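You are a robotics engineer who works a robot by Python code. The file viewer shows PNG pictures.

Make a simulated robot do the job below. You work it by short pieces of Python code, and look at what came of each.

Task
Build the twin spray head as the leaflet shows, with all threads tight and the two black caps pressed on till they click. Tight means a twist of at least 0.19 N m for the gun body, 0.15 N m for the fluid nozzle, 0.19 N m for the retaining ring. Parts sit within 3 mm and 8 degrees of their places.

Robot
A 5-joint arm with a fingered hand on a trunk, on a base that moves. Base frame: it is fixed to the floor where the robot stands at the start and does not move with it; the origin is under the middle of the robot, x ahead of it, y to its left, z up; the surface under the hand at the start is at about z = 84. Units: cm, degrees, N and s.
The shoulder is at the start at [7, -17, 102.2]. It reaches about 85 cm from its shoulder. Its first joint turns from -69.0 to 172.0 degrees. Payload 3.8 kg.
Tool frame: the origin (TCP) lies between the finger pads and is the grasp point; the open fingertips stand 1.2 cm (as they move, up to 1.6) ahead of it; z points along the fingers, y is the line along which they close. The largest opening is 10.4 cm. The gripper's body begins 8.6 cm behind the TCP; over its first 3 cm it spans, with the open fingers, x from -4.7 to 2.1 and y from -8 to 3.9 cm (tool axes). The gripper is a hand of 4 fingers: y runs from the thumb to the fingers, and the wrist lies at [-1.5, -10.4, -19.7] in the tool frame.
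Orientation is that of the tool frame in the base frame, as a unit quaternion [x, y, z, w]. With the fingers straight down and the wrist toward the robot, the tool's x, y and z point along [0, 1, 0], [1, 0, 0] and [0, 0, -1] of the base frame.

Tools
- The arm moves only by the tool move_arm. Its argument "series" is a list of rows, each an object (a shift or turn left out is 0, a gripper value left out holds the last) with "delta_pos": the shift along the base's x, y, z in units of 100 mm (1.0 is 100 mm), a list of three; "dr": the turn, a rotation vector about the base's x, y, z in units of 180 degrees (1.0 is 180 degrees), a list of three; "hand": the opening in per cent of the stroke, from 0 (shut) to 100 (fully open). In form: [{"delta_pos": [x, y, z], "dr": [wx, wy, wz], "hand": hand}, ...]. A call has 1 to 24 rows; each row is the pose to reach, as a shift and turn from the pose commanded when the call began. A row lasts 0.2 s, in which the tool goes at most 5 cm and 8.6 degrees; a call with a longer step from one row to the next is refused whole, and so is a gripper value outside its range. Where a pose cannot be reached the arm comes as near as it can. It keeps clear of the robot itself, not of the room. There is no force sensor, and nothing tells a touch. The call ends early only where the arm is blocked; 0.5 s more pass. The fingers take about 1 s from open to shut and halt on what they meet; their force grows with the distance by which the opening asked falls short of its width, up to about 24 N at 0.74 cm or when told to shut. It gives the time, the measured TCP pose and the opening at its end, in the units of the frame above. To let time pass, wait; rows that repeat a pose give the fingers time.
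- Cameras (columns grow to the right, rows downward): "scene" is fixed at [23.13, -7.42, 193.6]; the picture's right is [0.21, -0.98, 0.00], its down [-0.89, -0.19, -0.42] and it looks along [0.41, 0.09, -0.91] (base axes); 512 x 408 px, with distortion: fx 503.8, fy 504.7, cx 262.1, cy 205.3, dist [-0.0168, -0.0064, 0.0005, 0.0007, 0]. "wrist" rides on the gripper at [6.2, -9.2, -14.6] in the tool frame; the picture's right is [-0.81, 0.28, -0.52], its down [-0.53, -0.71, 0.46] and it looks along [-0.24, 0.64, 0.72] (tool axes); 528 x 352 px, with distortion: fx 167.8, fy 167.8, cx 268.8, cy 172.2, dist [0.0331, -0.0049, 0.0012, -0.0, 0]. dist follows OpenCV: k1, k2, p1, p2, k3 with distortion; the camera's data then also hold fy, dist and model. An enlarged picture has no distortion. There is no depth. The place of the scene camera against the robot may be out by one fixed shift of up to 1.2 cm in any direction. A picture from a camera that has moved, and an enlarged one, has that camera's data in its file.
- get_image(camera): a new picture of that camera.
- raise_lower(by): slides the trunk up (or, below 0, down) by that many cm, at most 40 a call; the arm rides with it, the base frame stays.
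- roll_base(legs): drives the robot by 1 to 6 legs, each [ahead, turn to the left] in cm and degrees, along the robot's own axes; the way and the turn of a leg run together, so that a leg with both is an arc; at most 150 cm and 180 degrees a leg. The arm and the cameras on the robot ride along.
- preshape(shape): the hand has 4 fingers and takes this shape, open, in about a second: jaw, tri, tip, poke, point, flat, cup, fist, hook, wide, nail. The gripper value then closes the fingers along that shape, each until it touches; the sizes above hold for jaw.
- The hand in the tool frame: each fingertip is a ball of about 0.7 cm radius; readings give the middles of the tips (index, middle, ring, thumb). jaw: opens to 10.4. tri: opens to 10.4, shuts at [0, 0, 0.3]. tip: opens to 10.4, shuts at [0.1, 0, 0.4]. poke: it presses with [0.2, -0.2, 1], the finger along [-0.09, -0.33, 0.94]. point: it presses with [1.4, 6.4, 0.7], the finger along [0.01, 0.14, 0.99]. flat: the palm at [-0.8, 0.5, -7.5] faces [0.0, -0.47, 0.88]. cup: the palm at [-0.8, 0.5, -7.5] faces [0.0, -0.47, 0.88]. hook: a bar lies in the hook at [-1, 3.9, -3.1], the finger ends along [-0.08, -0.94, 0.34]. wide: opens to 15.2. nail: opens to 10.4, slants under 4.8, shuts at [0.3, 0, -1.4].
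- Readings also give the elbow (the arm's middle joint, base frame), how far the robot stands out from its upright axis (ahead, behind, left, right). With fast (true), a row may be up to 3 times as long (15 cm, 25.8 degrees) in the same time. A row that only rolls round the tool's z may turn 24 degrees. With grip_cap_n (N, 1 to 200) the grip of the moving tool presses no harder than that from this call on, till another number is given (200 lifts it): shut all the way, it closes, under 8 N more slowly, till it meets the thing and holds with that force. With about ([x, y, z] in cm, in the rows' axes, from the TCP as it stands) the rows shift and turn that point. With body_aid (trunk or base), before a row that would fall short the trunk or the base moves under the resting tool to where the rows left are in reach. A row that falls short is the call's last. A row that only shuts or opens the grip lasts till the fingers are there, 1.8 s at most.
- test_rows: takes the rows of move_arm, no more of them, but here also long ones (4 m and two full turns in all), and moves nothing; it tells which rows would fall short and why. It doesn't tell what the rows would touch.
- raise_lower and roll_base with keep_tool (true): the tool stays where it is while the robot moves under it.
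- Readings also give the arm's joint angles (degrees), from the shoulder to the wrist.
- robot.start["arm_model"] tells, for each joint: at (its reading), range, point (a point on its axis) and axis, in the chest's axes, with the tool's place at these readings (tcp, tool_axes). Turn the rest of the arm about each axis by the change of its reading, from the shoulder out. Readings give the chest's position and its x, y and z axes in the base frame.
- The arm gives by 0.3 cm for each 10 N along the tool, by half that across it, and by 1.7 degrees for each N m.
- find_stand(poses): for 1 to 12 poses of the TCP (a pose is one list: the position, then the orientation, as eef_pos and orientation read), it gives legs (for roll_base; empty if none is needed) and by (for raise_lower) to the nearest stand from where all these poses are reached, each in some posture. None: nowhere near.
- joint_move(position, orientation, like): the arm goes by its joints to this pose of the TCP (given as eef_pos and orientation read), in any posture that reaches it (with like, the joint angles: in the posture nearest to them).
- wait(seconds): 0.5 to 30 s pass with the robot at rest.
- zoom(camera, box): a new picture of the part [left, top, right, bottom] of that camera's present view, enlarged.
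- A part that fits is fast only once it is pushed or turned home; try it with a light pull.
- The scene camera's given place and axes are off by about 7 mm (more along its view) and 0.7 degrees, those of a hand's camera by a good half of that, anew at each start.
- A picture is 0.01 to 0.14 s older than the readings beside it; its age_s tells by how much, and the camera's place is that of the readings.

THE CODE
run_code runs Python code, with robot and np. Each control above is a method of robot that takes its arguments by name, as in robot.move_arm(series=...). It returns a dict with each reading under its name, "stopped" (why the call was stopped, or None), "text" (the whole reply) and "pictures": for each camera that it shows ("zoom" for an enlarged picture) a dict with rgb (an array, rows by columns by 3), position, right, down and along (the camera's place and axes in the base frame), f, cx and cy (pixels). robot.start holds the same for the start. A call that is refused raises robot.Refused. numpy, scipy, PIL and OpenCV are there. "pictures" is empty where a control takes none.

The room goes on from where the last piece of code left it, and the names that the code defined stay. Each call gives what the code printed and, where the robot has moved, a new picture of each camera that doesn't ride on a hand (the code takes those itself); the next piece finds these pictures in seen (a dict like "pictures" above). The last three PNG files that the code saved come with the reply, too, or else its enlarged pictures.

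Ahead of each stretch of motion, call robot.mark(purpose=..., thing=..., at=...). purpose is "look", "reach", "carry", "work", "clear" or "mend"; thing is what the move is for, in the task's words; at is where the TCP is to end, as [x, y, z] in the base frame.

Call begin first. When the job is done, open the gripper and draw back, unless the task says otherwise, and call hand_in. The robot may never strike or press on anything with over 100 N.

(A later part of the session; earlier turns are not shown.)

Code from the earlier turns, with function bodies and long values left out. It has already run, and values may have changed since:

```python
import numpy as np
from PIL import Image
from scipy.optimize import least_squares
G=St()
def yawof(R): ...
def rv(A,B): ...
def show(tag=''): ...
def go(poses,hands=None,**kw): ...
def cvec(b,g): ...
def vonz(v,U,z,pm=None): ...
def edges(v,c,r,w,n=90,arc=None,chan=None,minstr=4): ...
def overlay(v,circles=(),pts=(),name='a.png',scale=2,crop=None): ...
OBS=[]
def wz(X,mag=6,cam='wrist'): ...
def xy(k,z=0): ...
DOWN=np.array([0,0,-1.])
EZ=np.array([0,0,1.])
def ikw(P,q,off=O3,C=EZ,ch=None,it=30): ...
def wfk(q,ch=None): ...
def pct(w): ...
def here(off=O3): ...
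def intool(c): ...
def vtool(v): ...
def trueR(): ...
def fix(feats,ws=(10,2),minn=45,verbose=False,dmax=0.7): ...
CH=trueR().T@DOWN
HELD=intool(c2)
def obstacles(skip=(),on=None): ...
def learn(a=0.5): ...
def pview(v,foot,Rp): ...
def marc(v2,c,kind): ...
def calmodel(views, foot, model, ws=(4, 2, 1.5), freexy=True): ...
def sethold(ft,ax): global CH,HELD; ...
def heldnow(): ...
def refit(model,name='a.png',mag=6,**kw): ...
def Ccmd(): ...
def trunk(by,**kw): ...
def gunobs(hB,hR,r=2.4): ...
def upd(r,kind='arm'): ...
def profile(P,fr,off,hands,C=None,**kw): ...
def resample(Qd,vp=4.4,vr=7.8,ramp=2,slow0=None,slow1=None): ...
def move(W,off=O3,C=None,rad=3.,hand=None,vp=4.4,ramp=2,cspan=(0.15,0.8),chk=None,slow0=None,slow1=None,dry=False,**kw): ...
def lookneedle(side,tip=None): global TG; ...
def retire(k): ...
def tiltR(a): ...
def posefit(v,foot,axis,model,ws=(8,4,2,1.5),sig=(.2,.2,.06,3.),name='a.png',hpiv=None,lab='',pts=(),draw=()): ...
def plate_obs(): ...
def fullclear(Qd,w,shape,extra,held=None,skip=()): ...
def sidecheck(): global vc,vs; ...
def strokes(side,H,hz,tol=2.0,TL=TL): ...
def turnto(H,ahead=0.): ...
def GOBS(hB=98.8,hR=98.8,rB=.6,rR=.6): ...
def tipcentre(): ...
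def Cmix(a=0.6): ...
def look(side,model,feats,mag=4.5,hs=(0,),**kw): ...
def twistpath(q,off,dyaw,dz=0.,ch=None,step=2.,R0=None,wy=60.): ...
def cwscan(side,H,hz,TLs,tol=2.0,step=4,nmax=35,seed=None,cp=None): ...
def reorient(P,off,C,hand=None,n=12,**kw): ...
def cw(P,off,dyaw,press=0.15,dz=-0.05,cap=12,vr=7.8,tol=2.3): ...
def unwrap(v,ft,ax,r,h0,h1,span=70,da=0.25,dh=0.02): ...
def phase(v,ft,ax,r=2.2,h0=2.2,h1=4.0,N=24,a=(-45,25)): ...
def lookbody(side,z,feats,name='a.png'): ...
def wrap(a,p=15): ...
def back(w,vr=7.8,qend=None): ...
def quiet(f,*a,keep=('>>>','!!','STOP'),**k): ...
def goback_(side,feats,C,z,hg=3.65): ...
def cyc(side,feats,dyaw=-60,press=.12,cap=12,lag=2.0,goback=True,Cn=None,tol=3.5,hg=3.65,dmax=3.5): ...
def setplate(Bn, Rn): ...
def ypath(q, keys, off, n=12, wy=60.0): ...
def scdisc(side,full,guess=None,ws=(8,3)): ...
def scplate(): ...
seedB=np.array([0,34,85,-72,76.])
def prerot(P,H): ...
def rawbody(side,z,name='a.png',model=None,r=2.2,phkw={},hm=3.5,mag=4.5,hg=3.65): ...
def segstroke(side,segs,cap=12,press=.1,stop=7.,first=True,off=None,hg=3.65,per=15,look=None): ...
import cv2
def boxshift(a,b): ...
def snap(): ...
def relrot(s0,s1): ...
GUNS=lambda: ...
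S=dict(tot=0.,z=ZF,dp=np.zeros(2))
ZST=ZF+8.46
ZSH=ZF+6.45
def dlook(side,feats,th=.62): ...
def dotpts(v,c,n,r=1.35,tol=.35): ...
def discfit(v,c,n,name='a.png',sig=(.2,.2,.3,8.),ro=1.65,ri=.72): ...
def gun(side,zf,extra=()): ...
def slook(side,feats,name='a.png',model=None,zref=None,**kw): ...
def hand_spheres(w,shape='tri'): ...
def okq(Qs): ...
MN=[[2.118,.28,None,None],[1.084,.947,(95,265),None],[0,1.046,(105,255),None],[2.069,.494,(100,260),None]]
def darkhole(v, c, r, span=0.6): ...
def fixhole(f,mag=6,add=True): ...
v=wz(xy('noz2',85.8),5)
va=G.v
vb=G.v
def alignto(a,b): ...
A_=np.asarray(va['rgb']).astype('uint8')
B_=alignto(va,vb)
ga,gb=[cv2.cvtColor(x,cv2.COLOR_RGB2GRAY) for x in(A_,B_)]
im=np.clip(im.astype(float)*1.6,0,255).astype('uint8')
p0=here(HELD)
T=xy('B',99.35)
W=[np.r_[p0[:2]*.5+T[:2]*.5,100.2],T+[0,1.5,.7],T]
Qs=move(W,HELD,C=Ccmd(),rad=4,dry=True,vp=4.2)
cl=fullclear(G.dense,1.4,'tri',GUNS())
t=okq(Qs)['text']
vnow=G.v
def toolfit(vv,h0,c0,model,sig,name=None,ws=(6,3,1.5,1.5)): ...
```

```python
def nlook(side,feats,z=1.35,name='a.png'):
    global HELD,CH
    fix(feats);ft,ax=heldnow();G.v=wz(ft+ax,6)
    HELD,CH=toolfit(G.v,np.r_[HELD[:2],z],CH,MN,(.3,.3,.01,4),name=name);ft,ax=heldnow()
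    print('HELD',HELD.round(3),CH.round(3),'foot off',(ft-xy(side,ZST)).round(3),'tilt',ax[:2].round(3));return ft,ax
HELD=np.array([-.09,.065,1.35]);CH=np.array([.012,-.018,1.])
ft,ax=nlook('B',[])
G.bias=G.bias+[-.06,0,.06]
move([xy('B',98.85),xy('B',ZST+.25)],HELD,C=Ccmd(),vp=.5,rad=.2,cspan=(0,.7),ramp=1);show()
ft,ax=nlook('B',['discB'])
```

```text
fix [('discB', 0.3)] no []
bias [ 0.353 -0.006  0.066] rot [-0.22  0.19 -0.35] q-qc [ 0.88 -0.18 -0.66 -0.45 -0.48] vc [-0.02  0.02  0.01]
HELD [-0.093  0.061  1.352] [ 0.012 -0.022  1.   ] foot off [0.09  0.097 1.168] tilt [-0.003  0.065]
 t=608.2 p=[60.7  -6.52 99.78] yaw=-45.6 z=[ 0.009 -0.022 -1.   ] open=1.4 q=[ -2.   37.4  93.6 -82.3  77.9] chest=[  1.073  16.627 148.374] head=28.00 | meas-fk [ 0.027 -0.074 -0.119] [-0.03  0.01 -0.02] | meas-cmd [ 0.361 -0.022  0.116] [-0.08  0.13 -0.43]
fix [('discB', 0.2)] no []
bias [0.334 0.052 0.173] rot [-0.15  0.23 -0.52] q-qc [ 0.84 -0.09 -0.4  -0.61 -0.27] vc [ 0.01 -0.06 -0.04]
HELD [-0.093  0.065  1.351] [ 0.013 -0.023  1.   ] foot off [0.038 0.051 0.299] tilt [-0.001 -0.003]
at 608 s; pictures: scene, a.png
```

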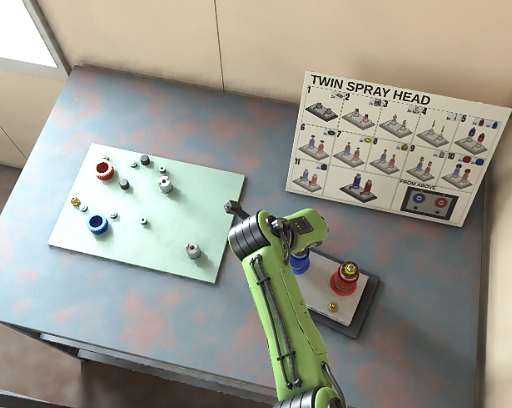

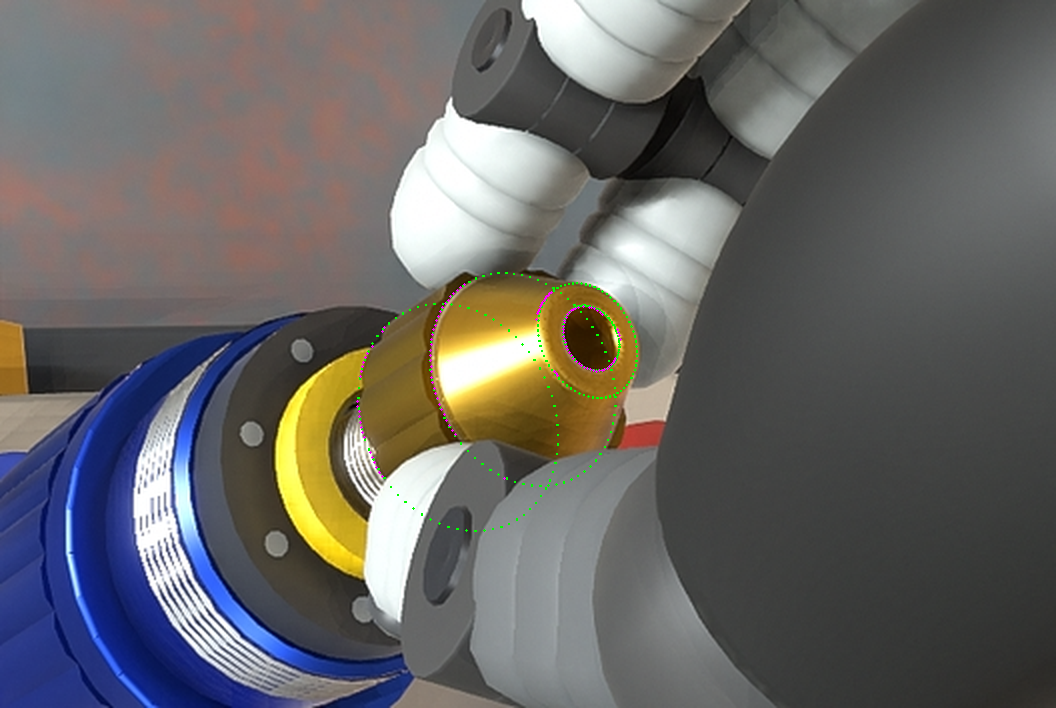

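```python
move([xy('B',ZST+.1),xy('B',ZST-.65)],HELD,vp=.25,rad=.05);show();print(G.st['fingertips'])
ft,ax=nlook('B',['discB'])
f2,a2=posefit(G.v,xy('B',ft[2]),EZ,MN,sig=(.02,.02,.3,3),name='b.png');print(f2-xy('B',ZST),intool(f2))
```

```text
t=609.8 p=[60.63 -6.51 98.83] yaw=-43.1 z=[ 0.014 -0.018 -1.   ] open=1.39 q=[ -3.1  37.2  92.7 -78.8  76.7] chest=[  1.108  16.627 148.359] head=28.00 | meas-fk [ 0.017 -0.066 -0.057] [ 0.03 -0.04 -0.01] | meas-cmd [0.341 0.042 0.115] [ 0.14 -0.12 -0.35]
[[0.87, 1.28, 0.45], [-0.94, 1.33, 0.39], [-2.61, -0.44, -6.56], [0.0, -1.5, 0.29]]
fix [('discB', 0.3)] no []
bias [0.305 0.019 0.147] rot [ 0.13 -0.08 -0.5 ] q-qc [ 0.64 -0.1  -0.27 -0.34 -0.05] vc [0.   0.03 0.03]
HELD [-0.093  0.124  1.353] [ 0.007 -0.015  1.   ] foot off [ 0.015 -0.069 -0.677] tilt [-0.007  0.003]
 moved [-0.006 -0.02   0.077] piv [-0.011 -0.011  0.077] axis [-0.004  0.007  1.   ] tilt 0.5 inliers [45, 33, 22, 14] []
[-0.006 -0.02  -0.6  ] [-0.072  0.077  1.275]
at 610 s; pictures: scene, a.png, b.png
```

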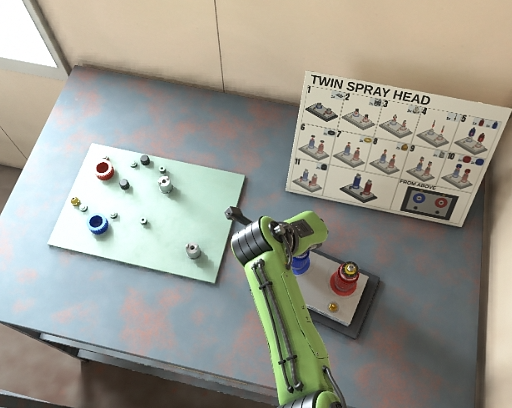

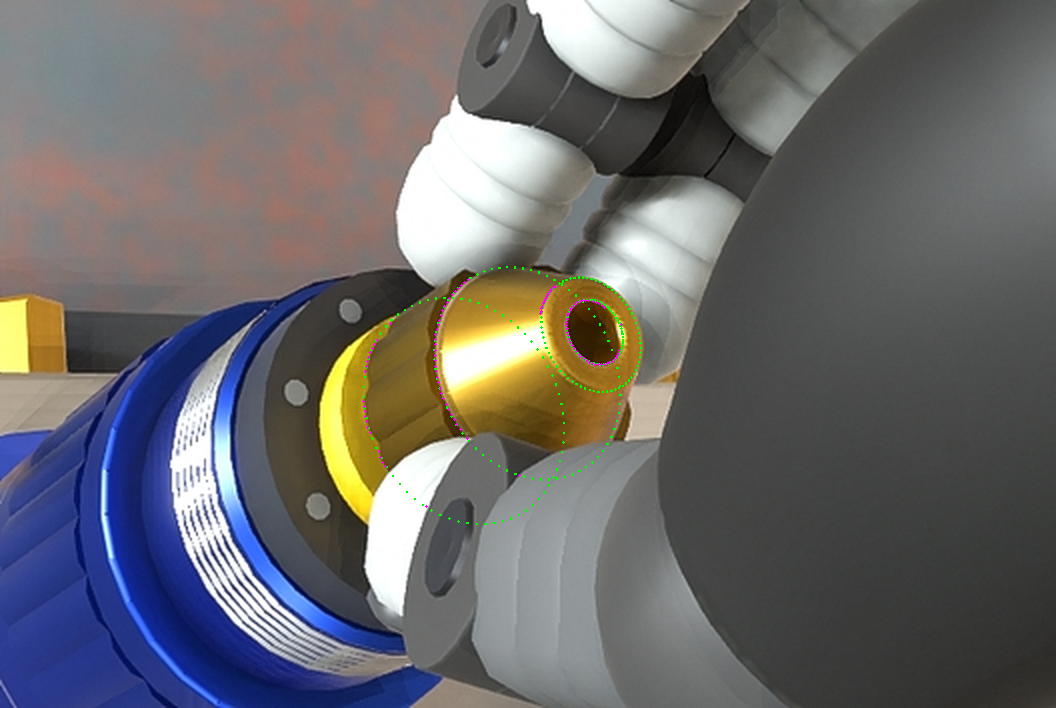

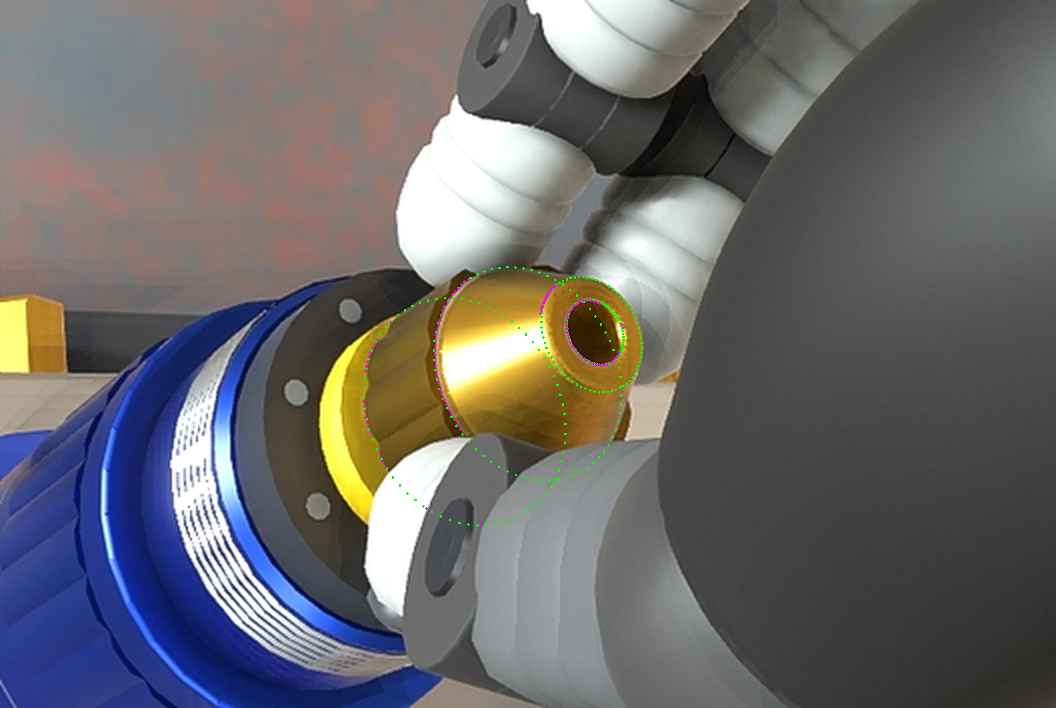

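```python
robot.mark(purpose='work',thing='fluid nozzle',at=[float(x) for x in xy('B',98.5)])
go([G.cmd],[pct(3.1)]);print(G.st['opening'])
fix(['discB']);G.v=wz(xy('B',ZST+.3),6);ft,ax=posefit(G.v,xy('B',ZST-.65),EZ,MN,sig=(.02,.02,.3,3));print(ft-xy('B',ZST))
A,Hh,im=unwrap(G.v,ft,ax,1.03,-.1,1.3,da=.25,dh=.005);Image.fromarray(np.clip(im*1.5,0,255).astype('uint8')).resize((1120,400),Image.LANCZOS).save('b.png')
TLs=[(b/2,g) for b in range(-2,12,1) for g in range(0,9,2)]
for tol in(2,3,3.5):
    o=cwscan('B',G.head,G.cp[2]-98.55,TLs,tol=tol,step=2,nmax=60,seed=seedB);print(tol,[(int(x[0]),tuple(map(float,x[1])),x[2]) for x in sorted(o,key=lambda x:-x[0])[:6]])
```

```text
2.94
fix [('discB', 0.3)] no []
bias [0.232 0.061 0.125] rot [ 0.12 -0.04 -0.53] q-qc [ 0.54 -0.1  -0.17 -0.44  0.05] vc [-0.01  0.03  0.03]
 moved [-0.011 -0.013  0.055] piv [-0.008 -0.011  0.055] axis [0.002 0.002 1.   ] tilt 0.2 inliers [45, 60, 39, 15] []
[-0.011 -0.013 -0.595]
2 [(64, (3.0, 4.0), -57), (62, (3.5, 6.0), -55), (62, (4.0, 8.0), -52), (60, (3.0, 0.0), -66), (60, (3.0, 2.0), -62), (58, (3.5, 4.0), -61)]
3 [(80, (2.0, 4.0), -51), (78, (2.0, 2.0), -56), (78, (2.5, 6.0), -49), (78, (3.0, 8.0), -46), (76, (2.0, 0.0), -59), (74, (2.5, 4.0), -54)]
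3.5 [(88, (1.5, 4.0), -49), (86, (1.5, 2.0), -53), (86, (2.0, 6.0), -47), (86, (2.5, 8.0), -44), (84, (1.5, 0.0), -56), (82, (2.0, 4.0), -51)]
at 611 s; pictures: scene, a.png, b.png
```

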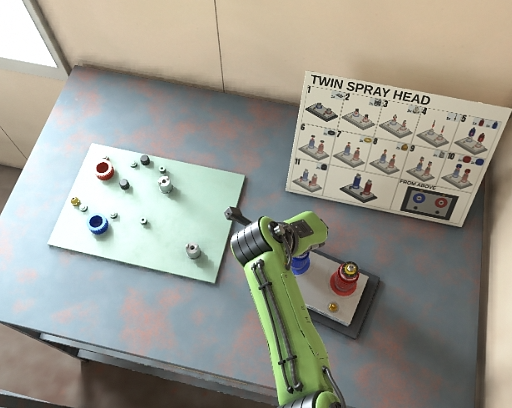

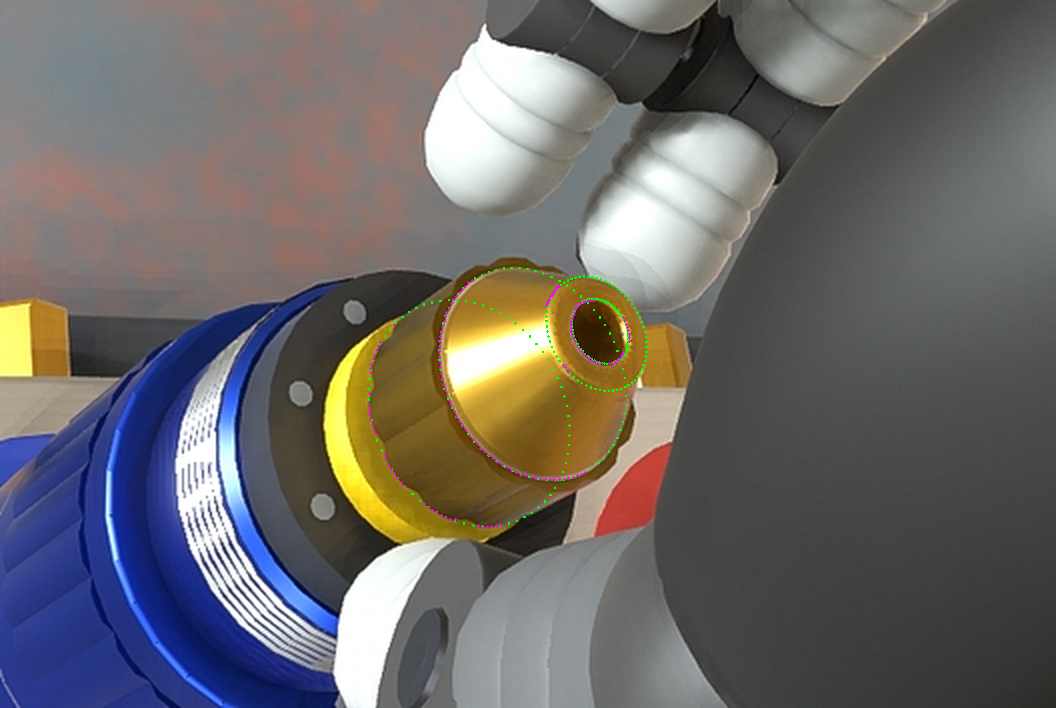

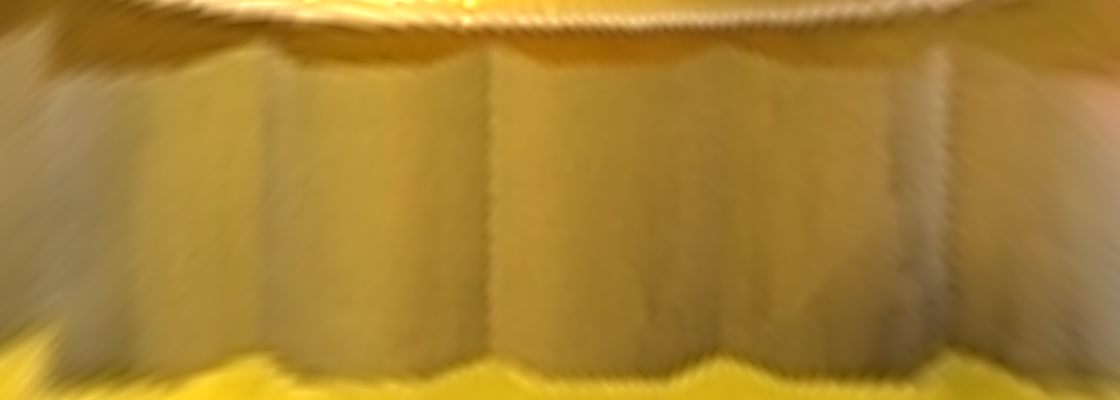

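```python
def scal(v,ft,ax,arcs,N=12,r=1.02,w=4,dbg=False):
    v2=pview(v,ft,tiltR(ax));zs=[];pts=[]
    for h,arc,ch in arcs:
        c=np.array([0,0,h]);E=edges(v2,c,r,w,110,marc(v2,c,arc),ch,minstr=3)
        if len(E)<25: continue
        X=vonz(v2,E,h);a=np.arctan2(X[:,1],X[:,0]);d=np.hypot(X[:,0],X[:,1])-r;u=np.unwrap(a);u=u-u.mean()
        A=np.c_[np.cos(N*a),np.sin(N*a),np.ones_like(a),u]
        x=least_squares(lambda x:A@x-d,np.r_[0,0,np.median(d),0],loss='cauchy',f_scale=.012).x;res=A@x-d;m=abs(res)<.025
        z=(x[0]+1j*x[1]);zs.append(z*m.sum()/(np.std(res[m])+.005));pts.append(E[m])
        if dbg: print(h,arc,round(np.degrees(np.angle(z))/N%(360/N),1),round(abs(z),3),m.sum(),len(m))
    if dbg: overlay(v2,[],pts,'b.png')
    z=np.sum(zs);return round(float(np.degrees(np.angle(z))/N%(360/N)),1),round(float(abs(z)/np.sum(np.abs(zs))),2)
NARC=[(0.,(110,190),None),(1.084,(110,190),[-.3,-.5,-.2]),(1.084,(-110,-50),None)]
print(scal(G.v,ft,ax,NARC+[(0.,(190,250),None),(1.084,(50,110),None)],dbg=True))
ZN=ft[2];ONZ=np.array([-.05,.03,.36]);G.bias=np.array([.2,.02,.18])
reorient(xy('B',ZN+.66),ONZ,cvec(2.2,3),n=30);show()
def looknoz(side,z,feats,name='a.png',dbg=False):
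    fix(feats);G.v=wz(xy(side,z+.9),6);ft,ax=posefit(G.v,xy(side,z),EZ,MN,sig=(.02,.02,.15,1.5),name=name,ws=(8,4,2,1.5))
    ph=scal(G.v,ft,ax,NARC,dbg=dbg);print('   foot',(ft-xy(side,ZST)).round(3),'intool',intool(ft+ax*.66).round(2),'phase',ph,'yaw',round(yawof(trueR()),1));return ft,ax,ph[0]
ft,ax,ph=looknoz('B',ZN,['discB'],dbg=True)
```

```text
0.0 (110, 190) 18.0 0.019 109 109
1.084 (110, 190) 23.4 0.0 105 105
1.084 (-110, -50) 19.0 0.012 101 102
0.0 (190, 250) 17.7 0.021 108 108
1.084 (50, 110) 26.0 0.022 94 108
(19.7, 0.76)
 t=612.3 p=[60.81 -6.41 98.53] yaw=-54.5 z=[-0.071  0.005 -0.997] open=2.94 q=[  3.9  34.6  86.4 -87.9  80. ] chest=[  1.168  16.63  148.337] head=28.00 | meas-fk [0.005 0.049 0.044] [0.01 0.18 0.11] | meas-cmd [0.339 0.198 0.097] [ 0.22  0.34 -0.26]
fix [('discB', 0.2)] no []
bias [0.236 0.154 0.093] rot [ 0.16  0.29 -0.41] q-qc [ 0.89 -0.23 -0.78 -0.21 -0.22] vc [-0.03  0.06 -0.06]
 moved [-0.002 -0.008  0.014] piv [-0.003 -0.005  0.014] axis [-0.001  0.002  1.   ] tilt 0.1 inliers [43, 60, 40, 20] []
0.0 (110, 190) 18.9 0.02 108 108
1.084 (110, 190) 26.2 0.001 91 91
1.084 (-110, -50) 5.0 0.001 89 98
   foot [-0.002 -0.008 -0.581] intool [-0.17  0.12  0.26] phase (19.3, 0.75) yaw -54.7
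at 612 s; pictures: scene, a.png, b.png
```

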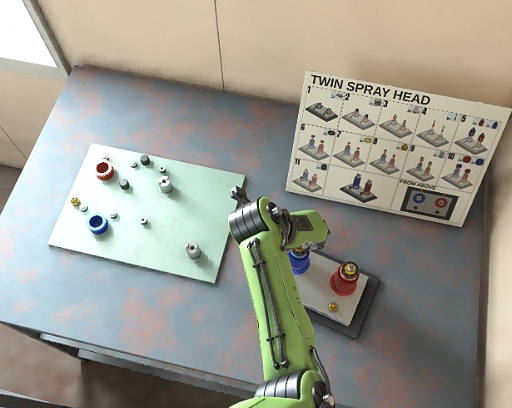

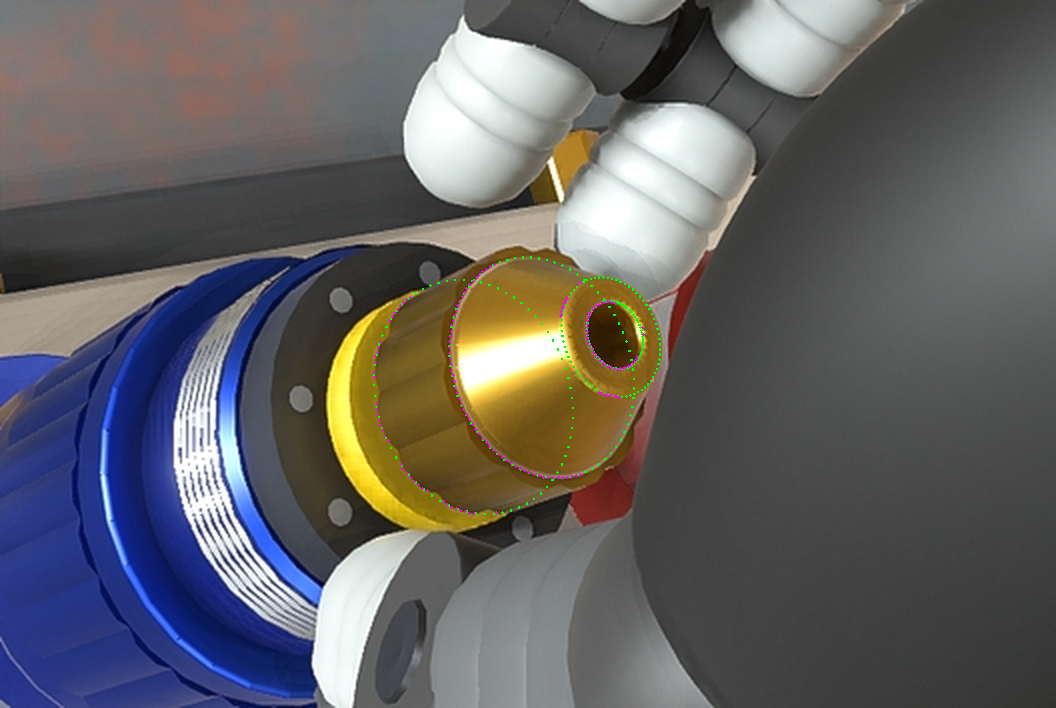

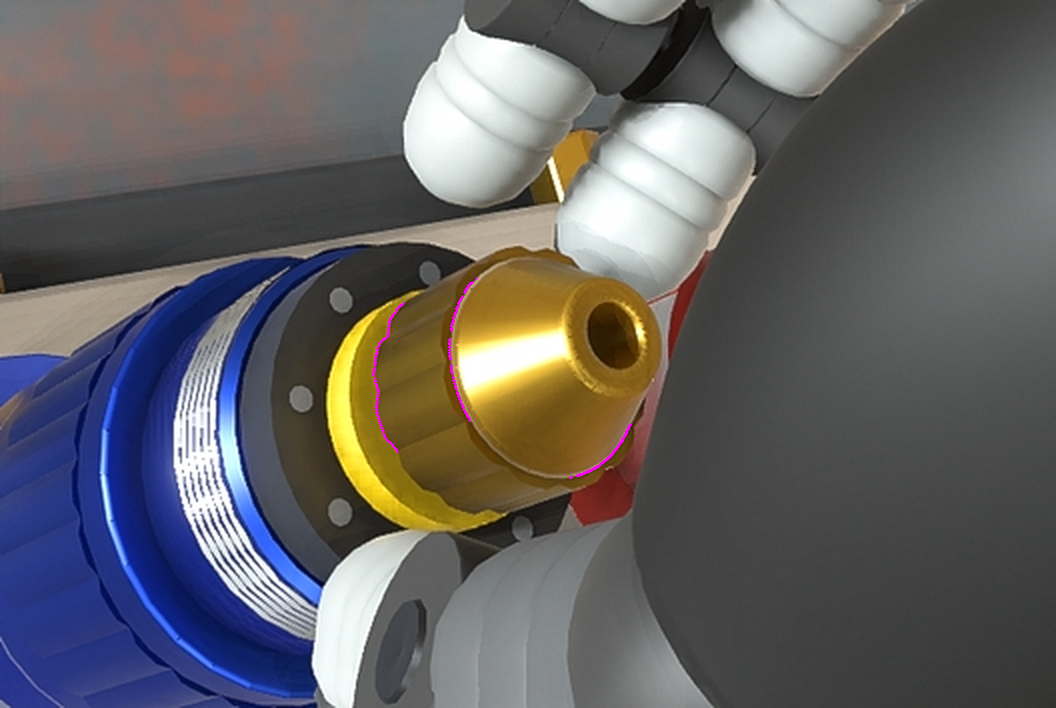

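```python
NARC=[(0.,(110,190),None)]
def cw(P,off,dyaw,press=0.15,dz=-0.03,cap=12,vr=7.8,tol=2.3,pre=.08):
    C=G.cmd[1].T@DOWN;q0_,e=ikw(np.array(P)-G.bias,G.qc,off,C)
    q1,e=ikw(np.array(P)-G.bias-[0,0,press],G.qc,off,C)
    Qd,res=twistpath(q1,off,dyaw,dz)
    n=len(res) if res.max()<tol else int(np.argmax(res>=tol))
    Qd=Qd[:n];G.tw=Qd;G.tw0=q0_.copy();Qs=resample(Qd,vr=vr,ramp=1)
    print('stroke',round(yawof(wfk(Qd[0])[1]),1),'->',round(yawof(wfk(Qd[-1])[1]),1),'res',res[:n].max().round(1),res[n-1].round(1),'rows',len(Qs),'q',Qd[-1].round(0))
    p0_=wfk(q0_);d=np.linalg.norm((p0_[0]+p0_[1]@off-G.cmd[0]-G.cmd[1]@off)[:2])
    P_,H_=([p0_,p0_],[None,0]) if d>pre else ([G.cmd],[0])
    ok=go(P_+[wfk(q) for q in Qs],H_+[0]*len(Qs),grip_cap_n=cap);G.qc=Qs[-1].copy();show();return ok
def cycn(side,feats,dyaw,press=.12,cap=10,lag=3.,dmax=7,tol=3.5,goback=True,hg=.66,look=None,off=None,per=30,w=2.9):
    look=look or looknoz;off=ONZ if off is None else off
    y0=yawof(trueR());C=G.cmd[1].T@DOWN;G.bias=S['b'].copy()
    cw(xy(side,S['z']+hg),off,dyaw,press=press,cap=cap,tol=tol)
    ft,ax,ph=look(side,S['z'],feats,'b.png');ex=yawof(trueR())-y0+lag;d=wrap(ph-S['ph']-ex,per)
    lg=(rv(trueR(),G.cmd[1])[2]+rv(G.R,G.cmd[1])[2])/2;it=intool(ft+ax*hg)
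    print('>>> expected',round(ex,1),'deviation',round(d,1),'lag %.2f'%lg,'z %.3f'%(ft[2]-ZST),'intool',it.round(2),'tips',np.array(G.st['fingertips'])[[0,1,3],0])
    S['ph']=ph;S['tot']+=ex+d;S['C']=C;S['ze']=float(ft[2])
    if abs(d)>dmax or lg>0.3 or not goback or any(f not in [o['f'] for o in OBS if o['v']['key']==len(G.log)] for f in feats): return False
    backn(side,feats,hg,look,off,w);return True
def backn(side,feats,hg=.66,look=None,off=None,w=2.9):
    look=look or looknoz;off=ONZ if off is None else off
    back(w,qend=ikw(xy(side,S['ze']+hg)-S['b'],G.tw0,off,S['C'])[0]);ft,ax,ph=look(side,S['z'],feats);S['z']=float(ft[2]);S['ph']=ph;S['b']=S['b']*.6+.4*G.bias
    S.setdefault('zs',[]).append((S['tot'],S['z']));print('>>> tot %.0f z %.3f ph %.1f t %.0f'%(S['tot'],S['z']-ZST,S['ph'],G.st['time_s']),intool(ft+ax*hg).round(2))
S=dict(tot=0.,z=float(ft[2]),ph=18.9,b=G.bias.copy(),zs=[(0,float(ft[2]))])
KP=('>>>','!!','STOP','stroke',"no ['disc")
for dy in(-62,-78):
    ok=quiet(cycn,'B',['discB'],dy,press=.18,keep=KP)
    if not ok: break
```

```text
stroke -54.9 -> -116.9 res 2.4 0.4 rows 10 q [  26.   30.   57. -110.  124.]
>>> expected -59.6 deviation 1.8 lag -0.26 z -0.605 intool [-0.14  0.02  0.34] tips [ 0.9  -0.91  0.04]
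>>> tot -58 z -0.576 ph 19.7 t 619 [-0.07  0.01  0.42]
stroke -54.5 -> -132.6 res 3.4 3.4 rows 12 q [  34.   29.   42. -111.  136.]
>>> expected -74.1 deviation 3.4 lag -0.20 z -0.624 intool [-0.05  0.01  0.28] tips [ 0.93 -0.91  0.07]
>>> tot -128 z -0.614 ph 9.3 t 627 [-0.07 -0.08  0.39]
at 627 s; pictures: scene, b.png, a.png
```

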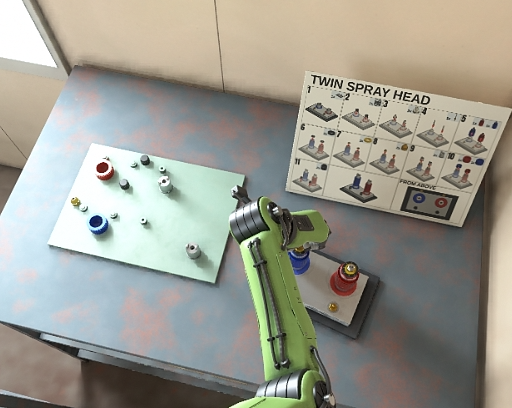

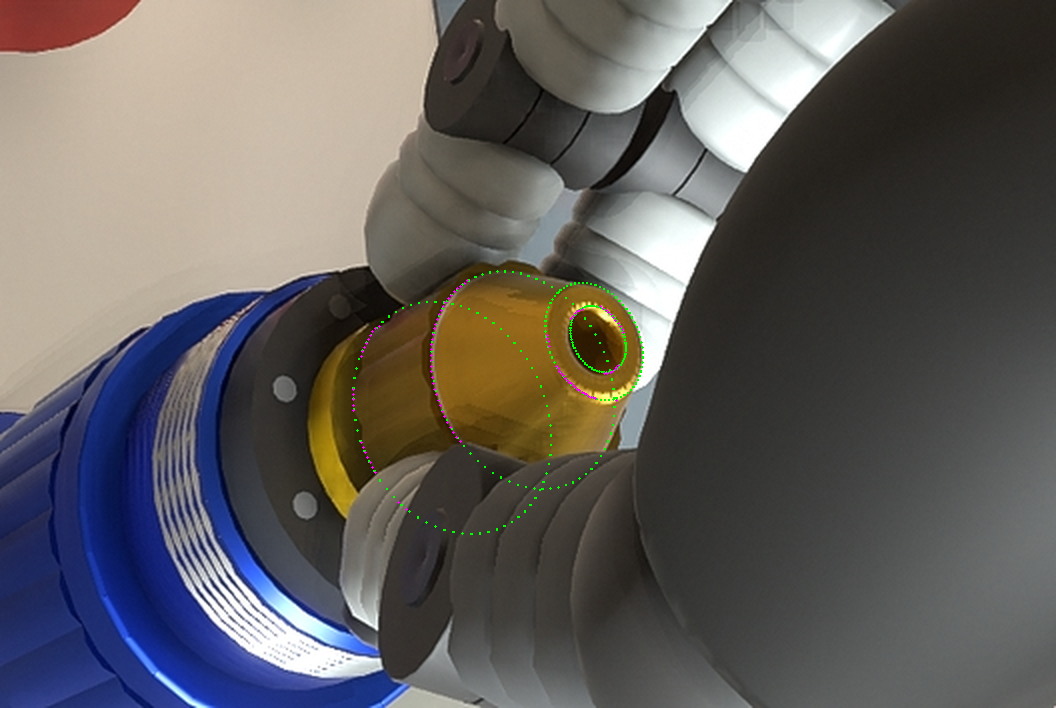

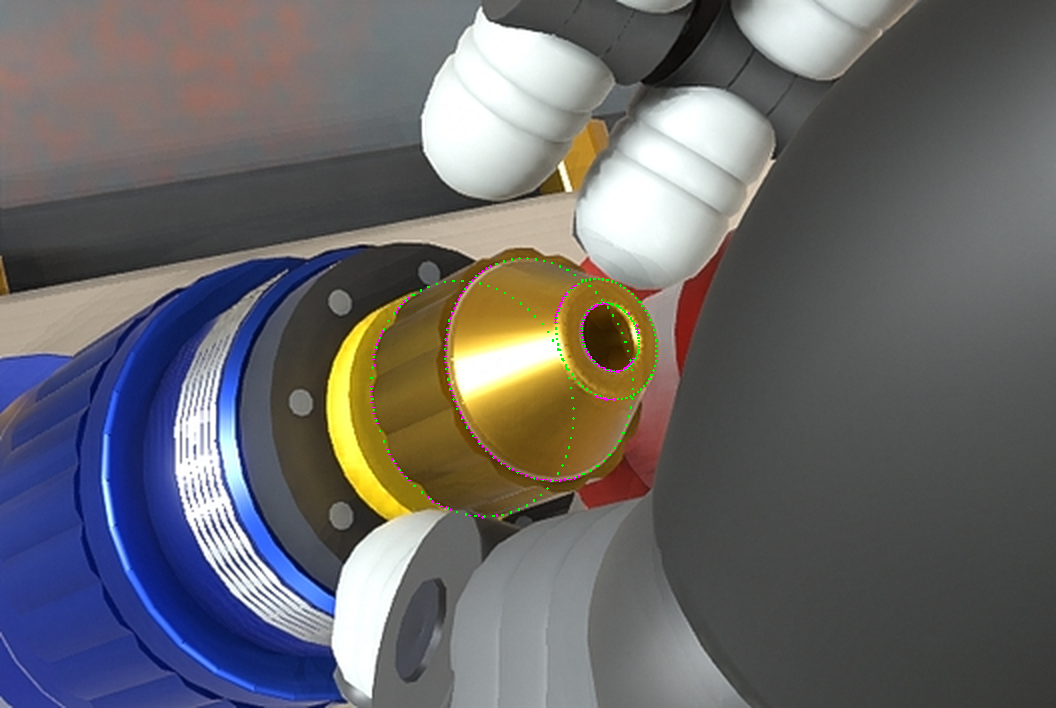

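```python
def cycn(side,feats,dyaw,press=.12,cap=10,lag=6.,dmax=9,tol=3.5,hg=.66,look=None,off=None,per=30,w=2.9):
    look=look or looknoz;off=ONZ if off is None else off
    y0=yawof(trueR());S['C']=G.cmd[1].T@DOWN;G.bias=S['b'].copy();ph0=S['ph']
    cw(xy(side,S['z']+hg),off,dyaw,press=press,cap=cap,tol=tol)
    ft,ax,ph=look(side,S['z'],feats,'b.png');ex=yawof(trueR())-y0+lag
    lg=(rv(trueR(),G.cmd[1])[2]+rv(G.R,G.cmd[1])[2])/2;it=intool(ft+ax*hg);S['ze']=S['z']-.02
    msg='>>> exp %.1f devend %.1f lag %.2f it %s tips %s'%(ex,wrap(ph-ph0-ex,per),lg,it.round(2),np.array(G.st['fingertips'])[[0,1,3],0])
    S['pend']=(ph0,ex)
    if lg>0.35 or any(f not in [o['f'] for o in OBS if o['v']['key']==len(G.log)] for f in feats): print(msg);return False
    d=backn(side,feats,hg,look,off,w,per,msg);return abs(d)<dmax
def backn(side,feats,hg=.66,look=None,off=None,w=2.9,per=30,msg='>>>'):
    look=look or looknoz;off=ONZ if off is None else off;ph0,ex=S['pend']
    back(w,qend=ikw(xy(side,S['ze']+hg)-S['b'],G.tw0,off,S['C'])[0]);ft,ax,ph=look(side,S['z'],feats);S['z']=float(ft[2]);S['ph']=ph;S['b']=S['b']*.6+.4*G.bias
    d=wrap(ph-ph0-ex,per);S['tot']+=ex+d
    S['zs'].append((S['tot'],S['z']));print(msg,'| dev %.1f tot %.0f z %.3f t %.0f'%(d,S['tot'],S['z']-ZST,G.st['time_s']));return d
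S['tot']=-129.6
KP=('>>>','!!','STOP',"no ['disc")
for i in range(7):
    ok=quiet(cycn,'B',['discB'],-78,keep=KP)
    if not ok: break
Z=np.array(S['zs']);pf=np.polyfit(-Z[:,0]/360,Z[:,1]-ZST,1);print(pf)
```

```text
>>> exp -71.6 devend 1.9 lag -0.42 it [-0.13  0.03  0.26] tips [ 0.89 -0.86 -0.07] | dev -0.0 tot -201 z -0.633 t 635
>>> exp -71.2 devend -0.8 lag -0.03 it [0.01 0.14 0.34] tips [ 0.88 -0.87  0.04] | dev -1.7 tot -274 z -0.667 t 643
>>> exp -71.7 devend 0.0 lag -0.30 it [-0.03  0.07  0.26] tips [ 0.89 -0.82  0.04] | dev -1.8 tot -348 z -0.706 t 650
>>> exp -71.9 devend 0.8 lag -0.29 it [-0.1   0.    0.21] tips [ 0.87 -0.89 -0.01] | dev 1.6 tot -418 z -0.706 t 657
>>> exp -72.0 devend 3.6 lag -0.15 it [-0.12 -0.01  0.19] tips [ 0.85 -0.84 -0.09] | dev 1.9 tot -488 z -0.730 t 664
>>> exp -71.5 devend -2.1 lag -0.37 it [-0.02 -0.02  0.21] tips [ 0.88 -0.91 -0.01] | dev -1.0 tot -560 z -0.716 t 673
>>> exp -71.9 devend 0.1 lag -0.28 it [-0.01  0.01  0.16] tips [ 0.91 -0.92 -0.03] | dev -1.0 tot -633 z -0.785 t 681
[-0.112 -0.574]
at 681 s; pictures: scene, b.png, a.png
```

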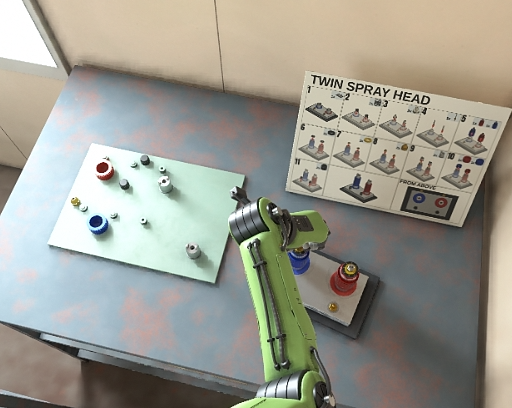

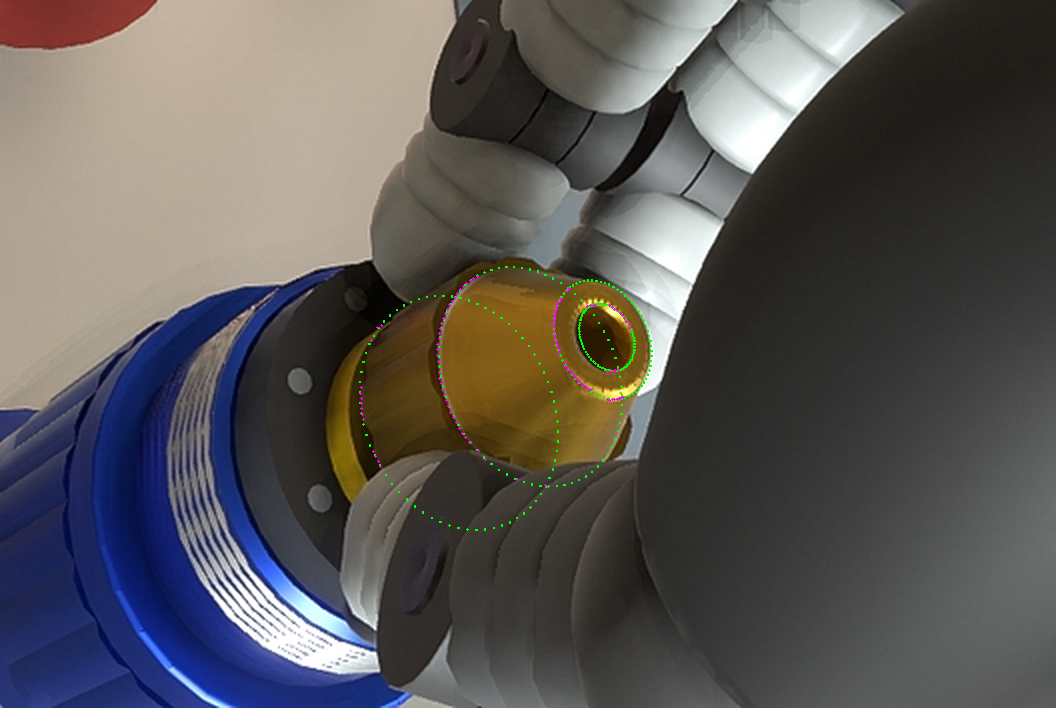

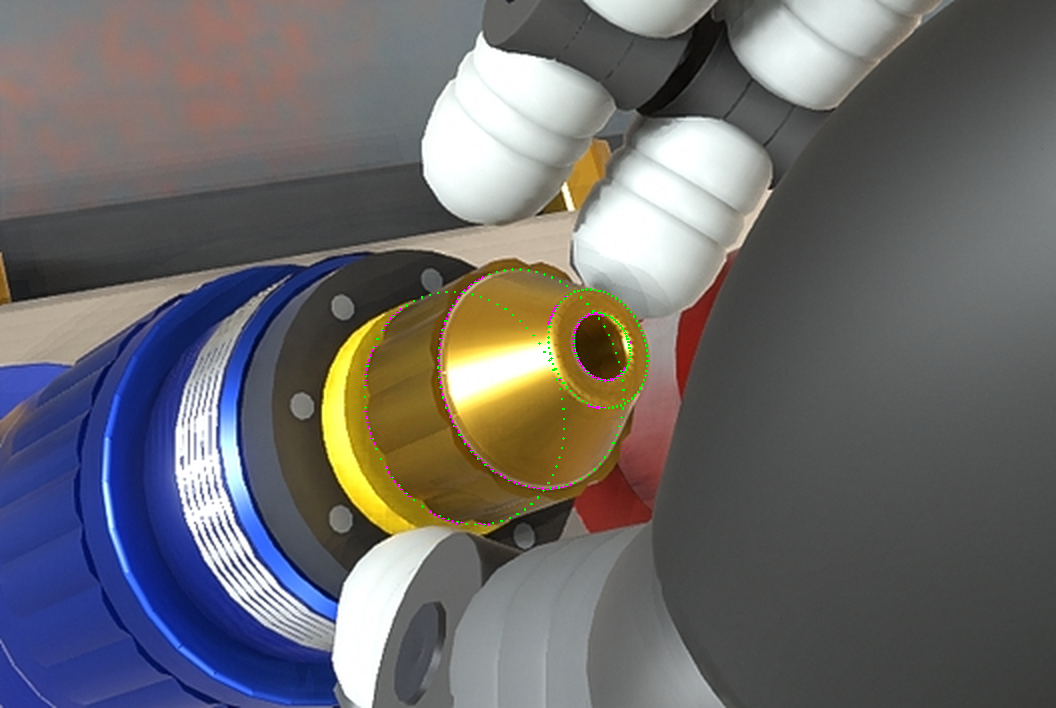

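```python
for i in range(8):
    ok=quiet(cycn,'B',['discB'],-78,cap=8,press=.08,keep=KP)
    if not ok: break
Z=np.array(S['zs']);pf=np.polyfit(-Z[:,0]/360,Z[:,1]-ZST,1);print(pf,ok)
```

```text
>>> exp -71.5 devend 5.3 lag -0.34 it [-0.02  0.01  0.32] tips [ 0.85 -0.9  -0.07] | dev 0.4 tot -704 z -0.775 t 688
>>> exp -71.6 devend -0.9 lag 0.07 it [-0.02 -0.    0.25] tips [ 0.9  -0.92  0.07] | dev -1.3 tot -777 z -0.803 t 696
>>> exp -71.8 devend -10.4 lag -0.28 it [-0.06  0.01  0.31] tips [ 0.9  -0.92 -0.01] | dev -2.6 tot -852 z -0.860 t 704
>>> exp -71.9 devend 5.5 lag -0.48 it [-0.05  0.05  0.24] tips [ 0.91 -0.95 -0.04] | dev 0.6 tot -923 z -0.872 t 712
>>> exp -72.1 devend -8.0 lag -0.22 it [-0.05 -0.01  0.26] tips [ 0.87 -0.91  0.13] | dev -0.4 tot -996 z -0.874 t 720
>>> exp -71.6 devend 0.9 lag -0.04 it [0.07 0.03 0.36] tips [ 0.85 -0.96 -0.06] | dev 14.2 tot -1053 z -0.981 t 728
[-0.12  -0.567] False
at 728 s; pictures: scene, b.png, a.png
```

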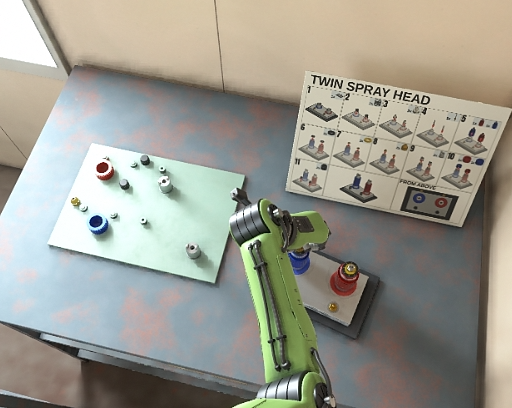

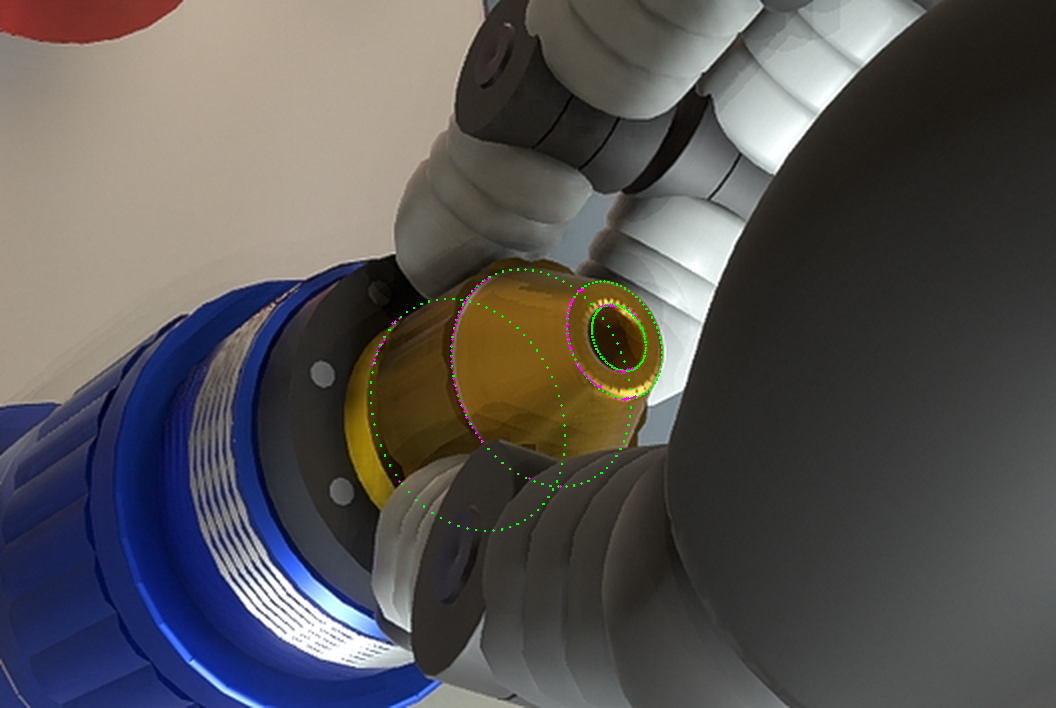

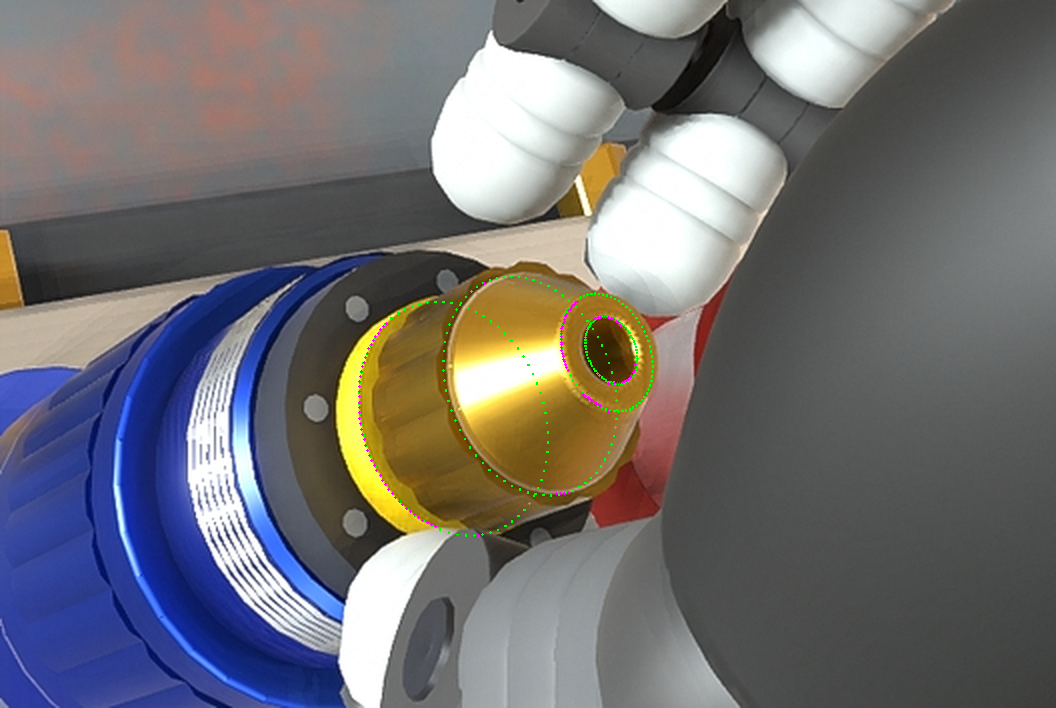

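```python
def looknoz(side,z,feats,name='a.png',dbg=False):
    fix(feats);G.v=wz(xy(side,z+.9),6);ft,ax=posefit(G.v,xy(side,z),EZ,[MN[0],MN[1],MN[3]],sig=(.02,.02,.1,.2),name=name,ws=(6,3,2,1.5))
    ph=scal(G.v,ft,ax,NARC,dbg=dbg,w=2.5);print('   foot',(ft-xy(side,ZST)).round(3),'intool',intool(ft+ax*.66).round(2),'phase',ph,'yaw',round(yawof(trueR()),1));return ft,ax,ph[0]
ft,ax,ph=looknoz('B',ZST-.9,[],dbg=True)
ph0,ex=S['pend'];d=wrap(ph-ph0-ex,30);print(d)
S['zs'].pop();S['tot']=S['zs'][-1][0]+ex+d;S['z']=float(ft[2]);S['ph']=ph;S['zs'].append((S['tot'],S['z']));print(S['tot'])
fs_,as_=posefit(G.v,xy('B',ZSH+.63),EZ,[[.37,1.08,(100,240),None],[-.021,1.081,(100,240),None]],ws=(4,2,1.5),sig=(.03,.03,.05,.1),name='c.png');print(fs_-xy('B',ZST))
```

```text
fix [('discB', 0.3)] no []
bias [0.254 0.04  0.204] rot [ 0.05 -0.15 -0.3 ] q-qc [ 0.5  -0.02 -0.42 -0.07  0.04] vc [ 0.07  0.01 -0.05]
 moved [-0.008 -0.016  0.007] piv [-0.009 -0.012  0.007] axis [-0.     0.002  1.   ] tilt 0.1 inliers [41, 60, 11] []
0.0 (110, 190) 2.5 0.019 104 104
   foot [-0.008 -0.016 -0.893] intool [ 0.03 -0.01  0.44] phase (2.5, 1.0) yaw -54.4
0.840436581763143
-1066.3999999999999
 moved [ 0.017  0.016 -0.007] piv [ 0.017  0.016 -0.007] axis [-0.    -0.001  1.   ] tilt 0.0 inliers [51, 53] []
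[ 0.017  0.016 -1.387]
at 728 s; pictures: a.png, b.png, c.png
```

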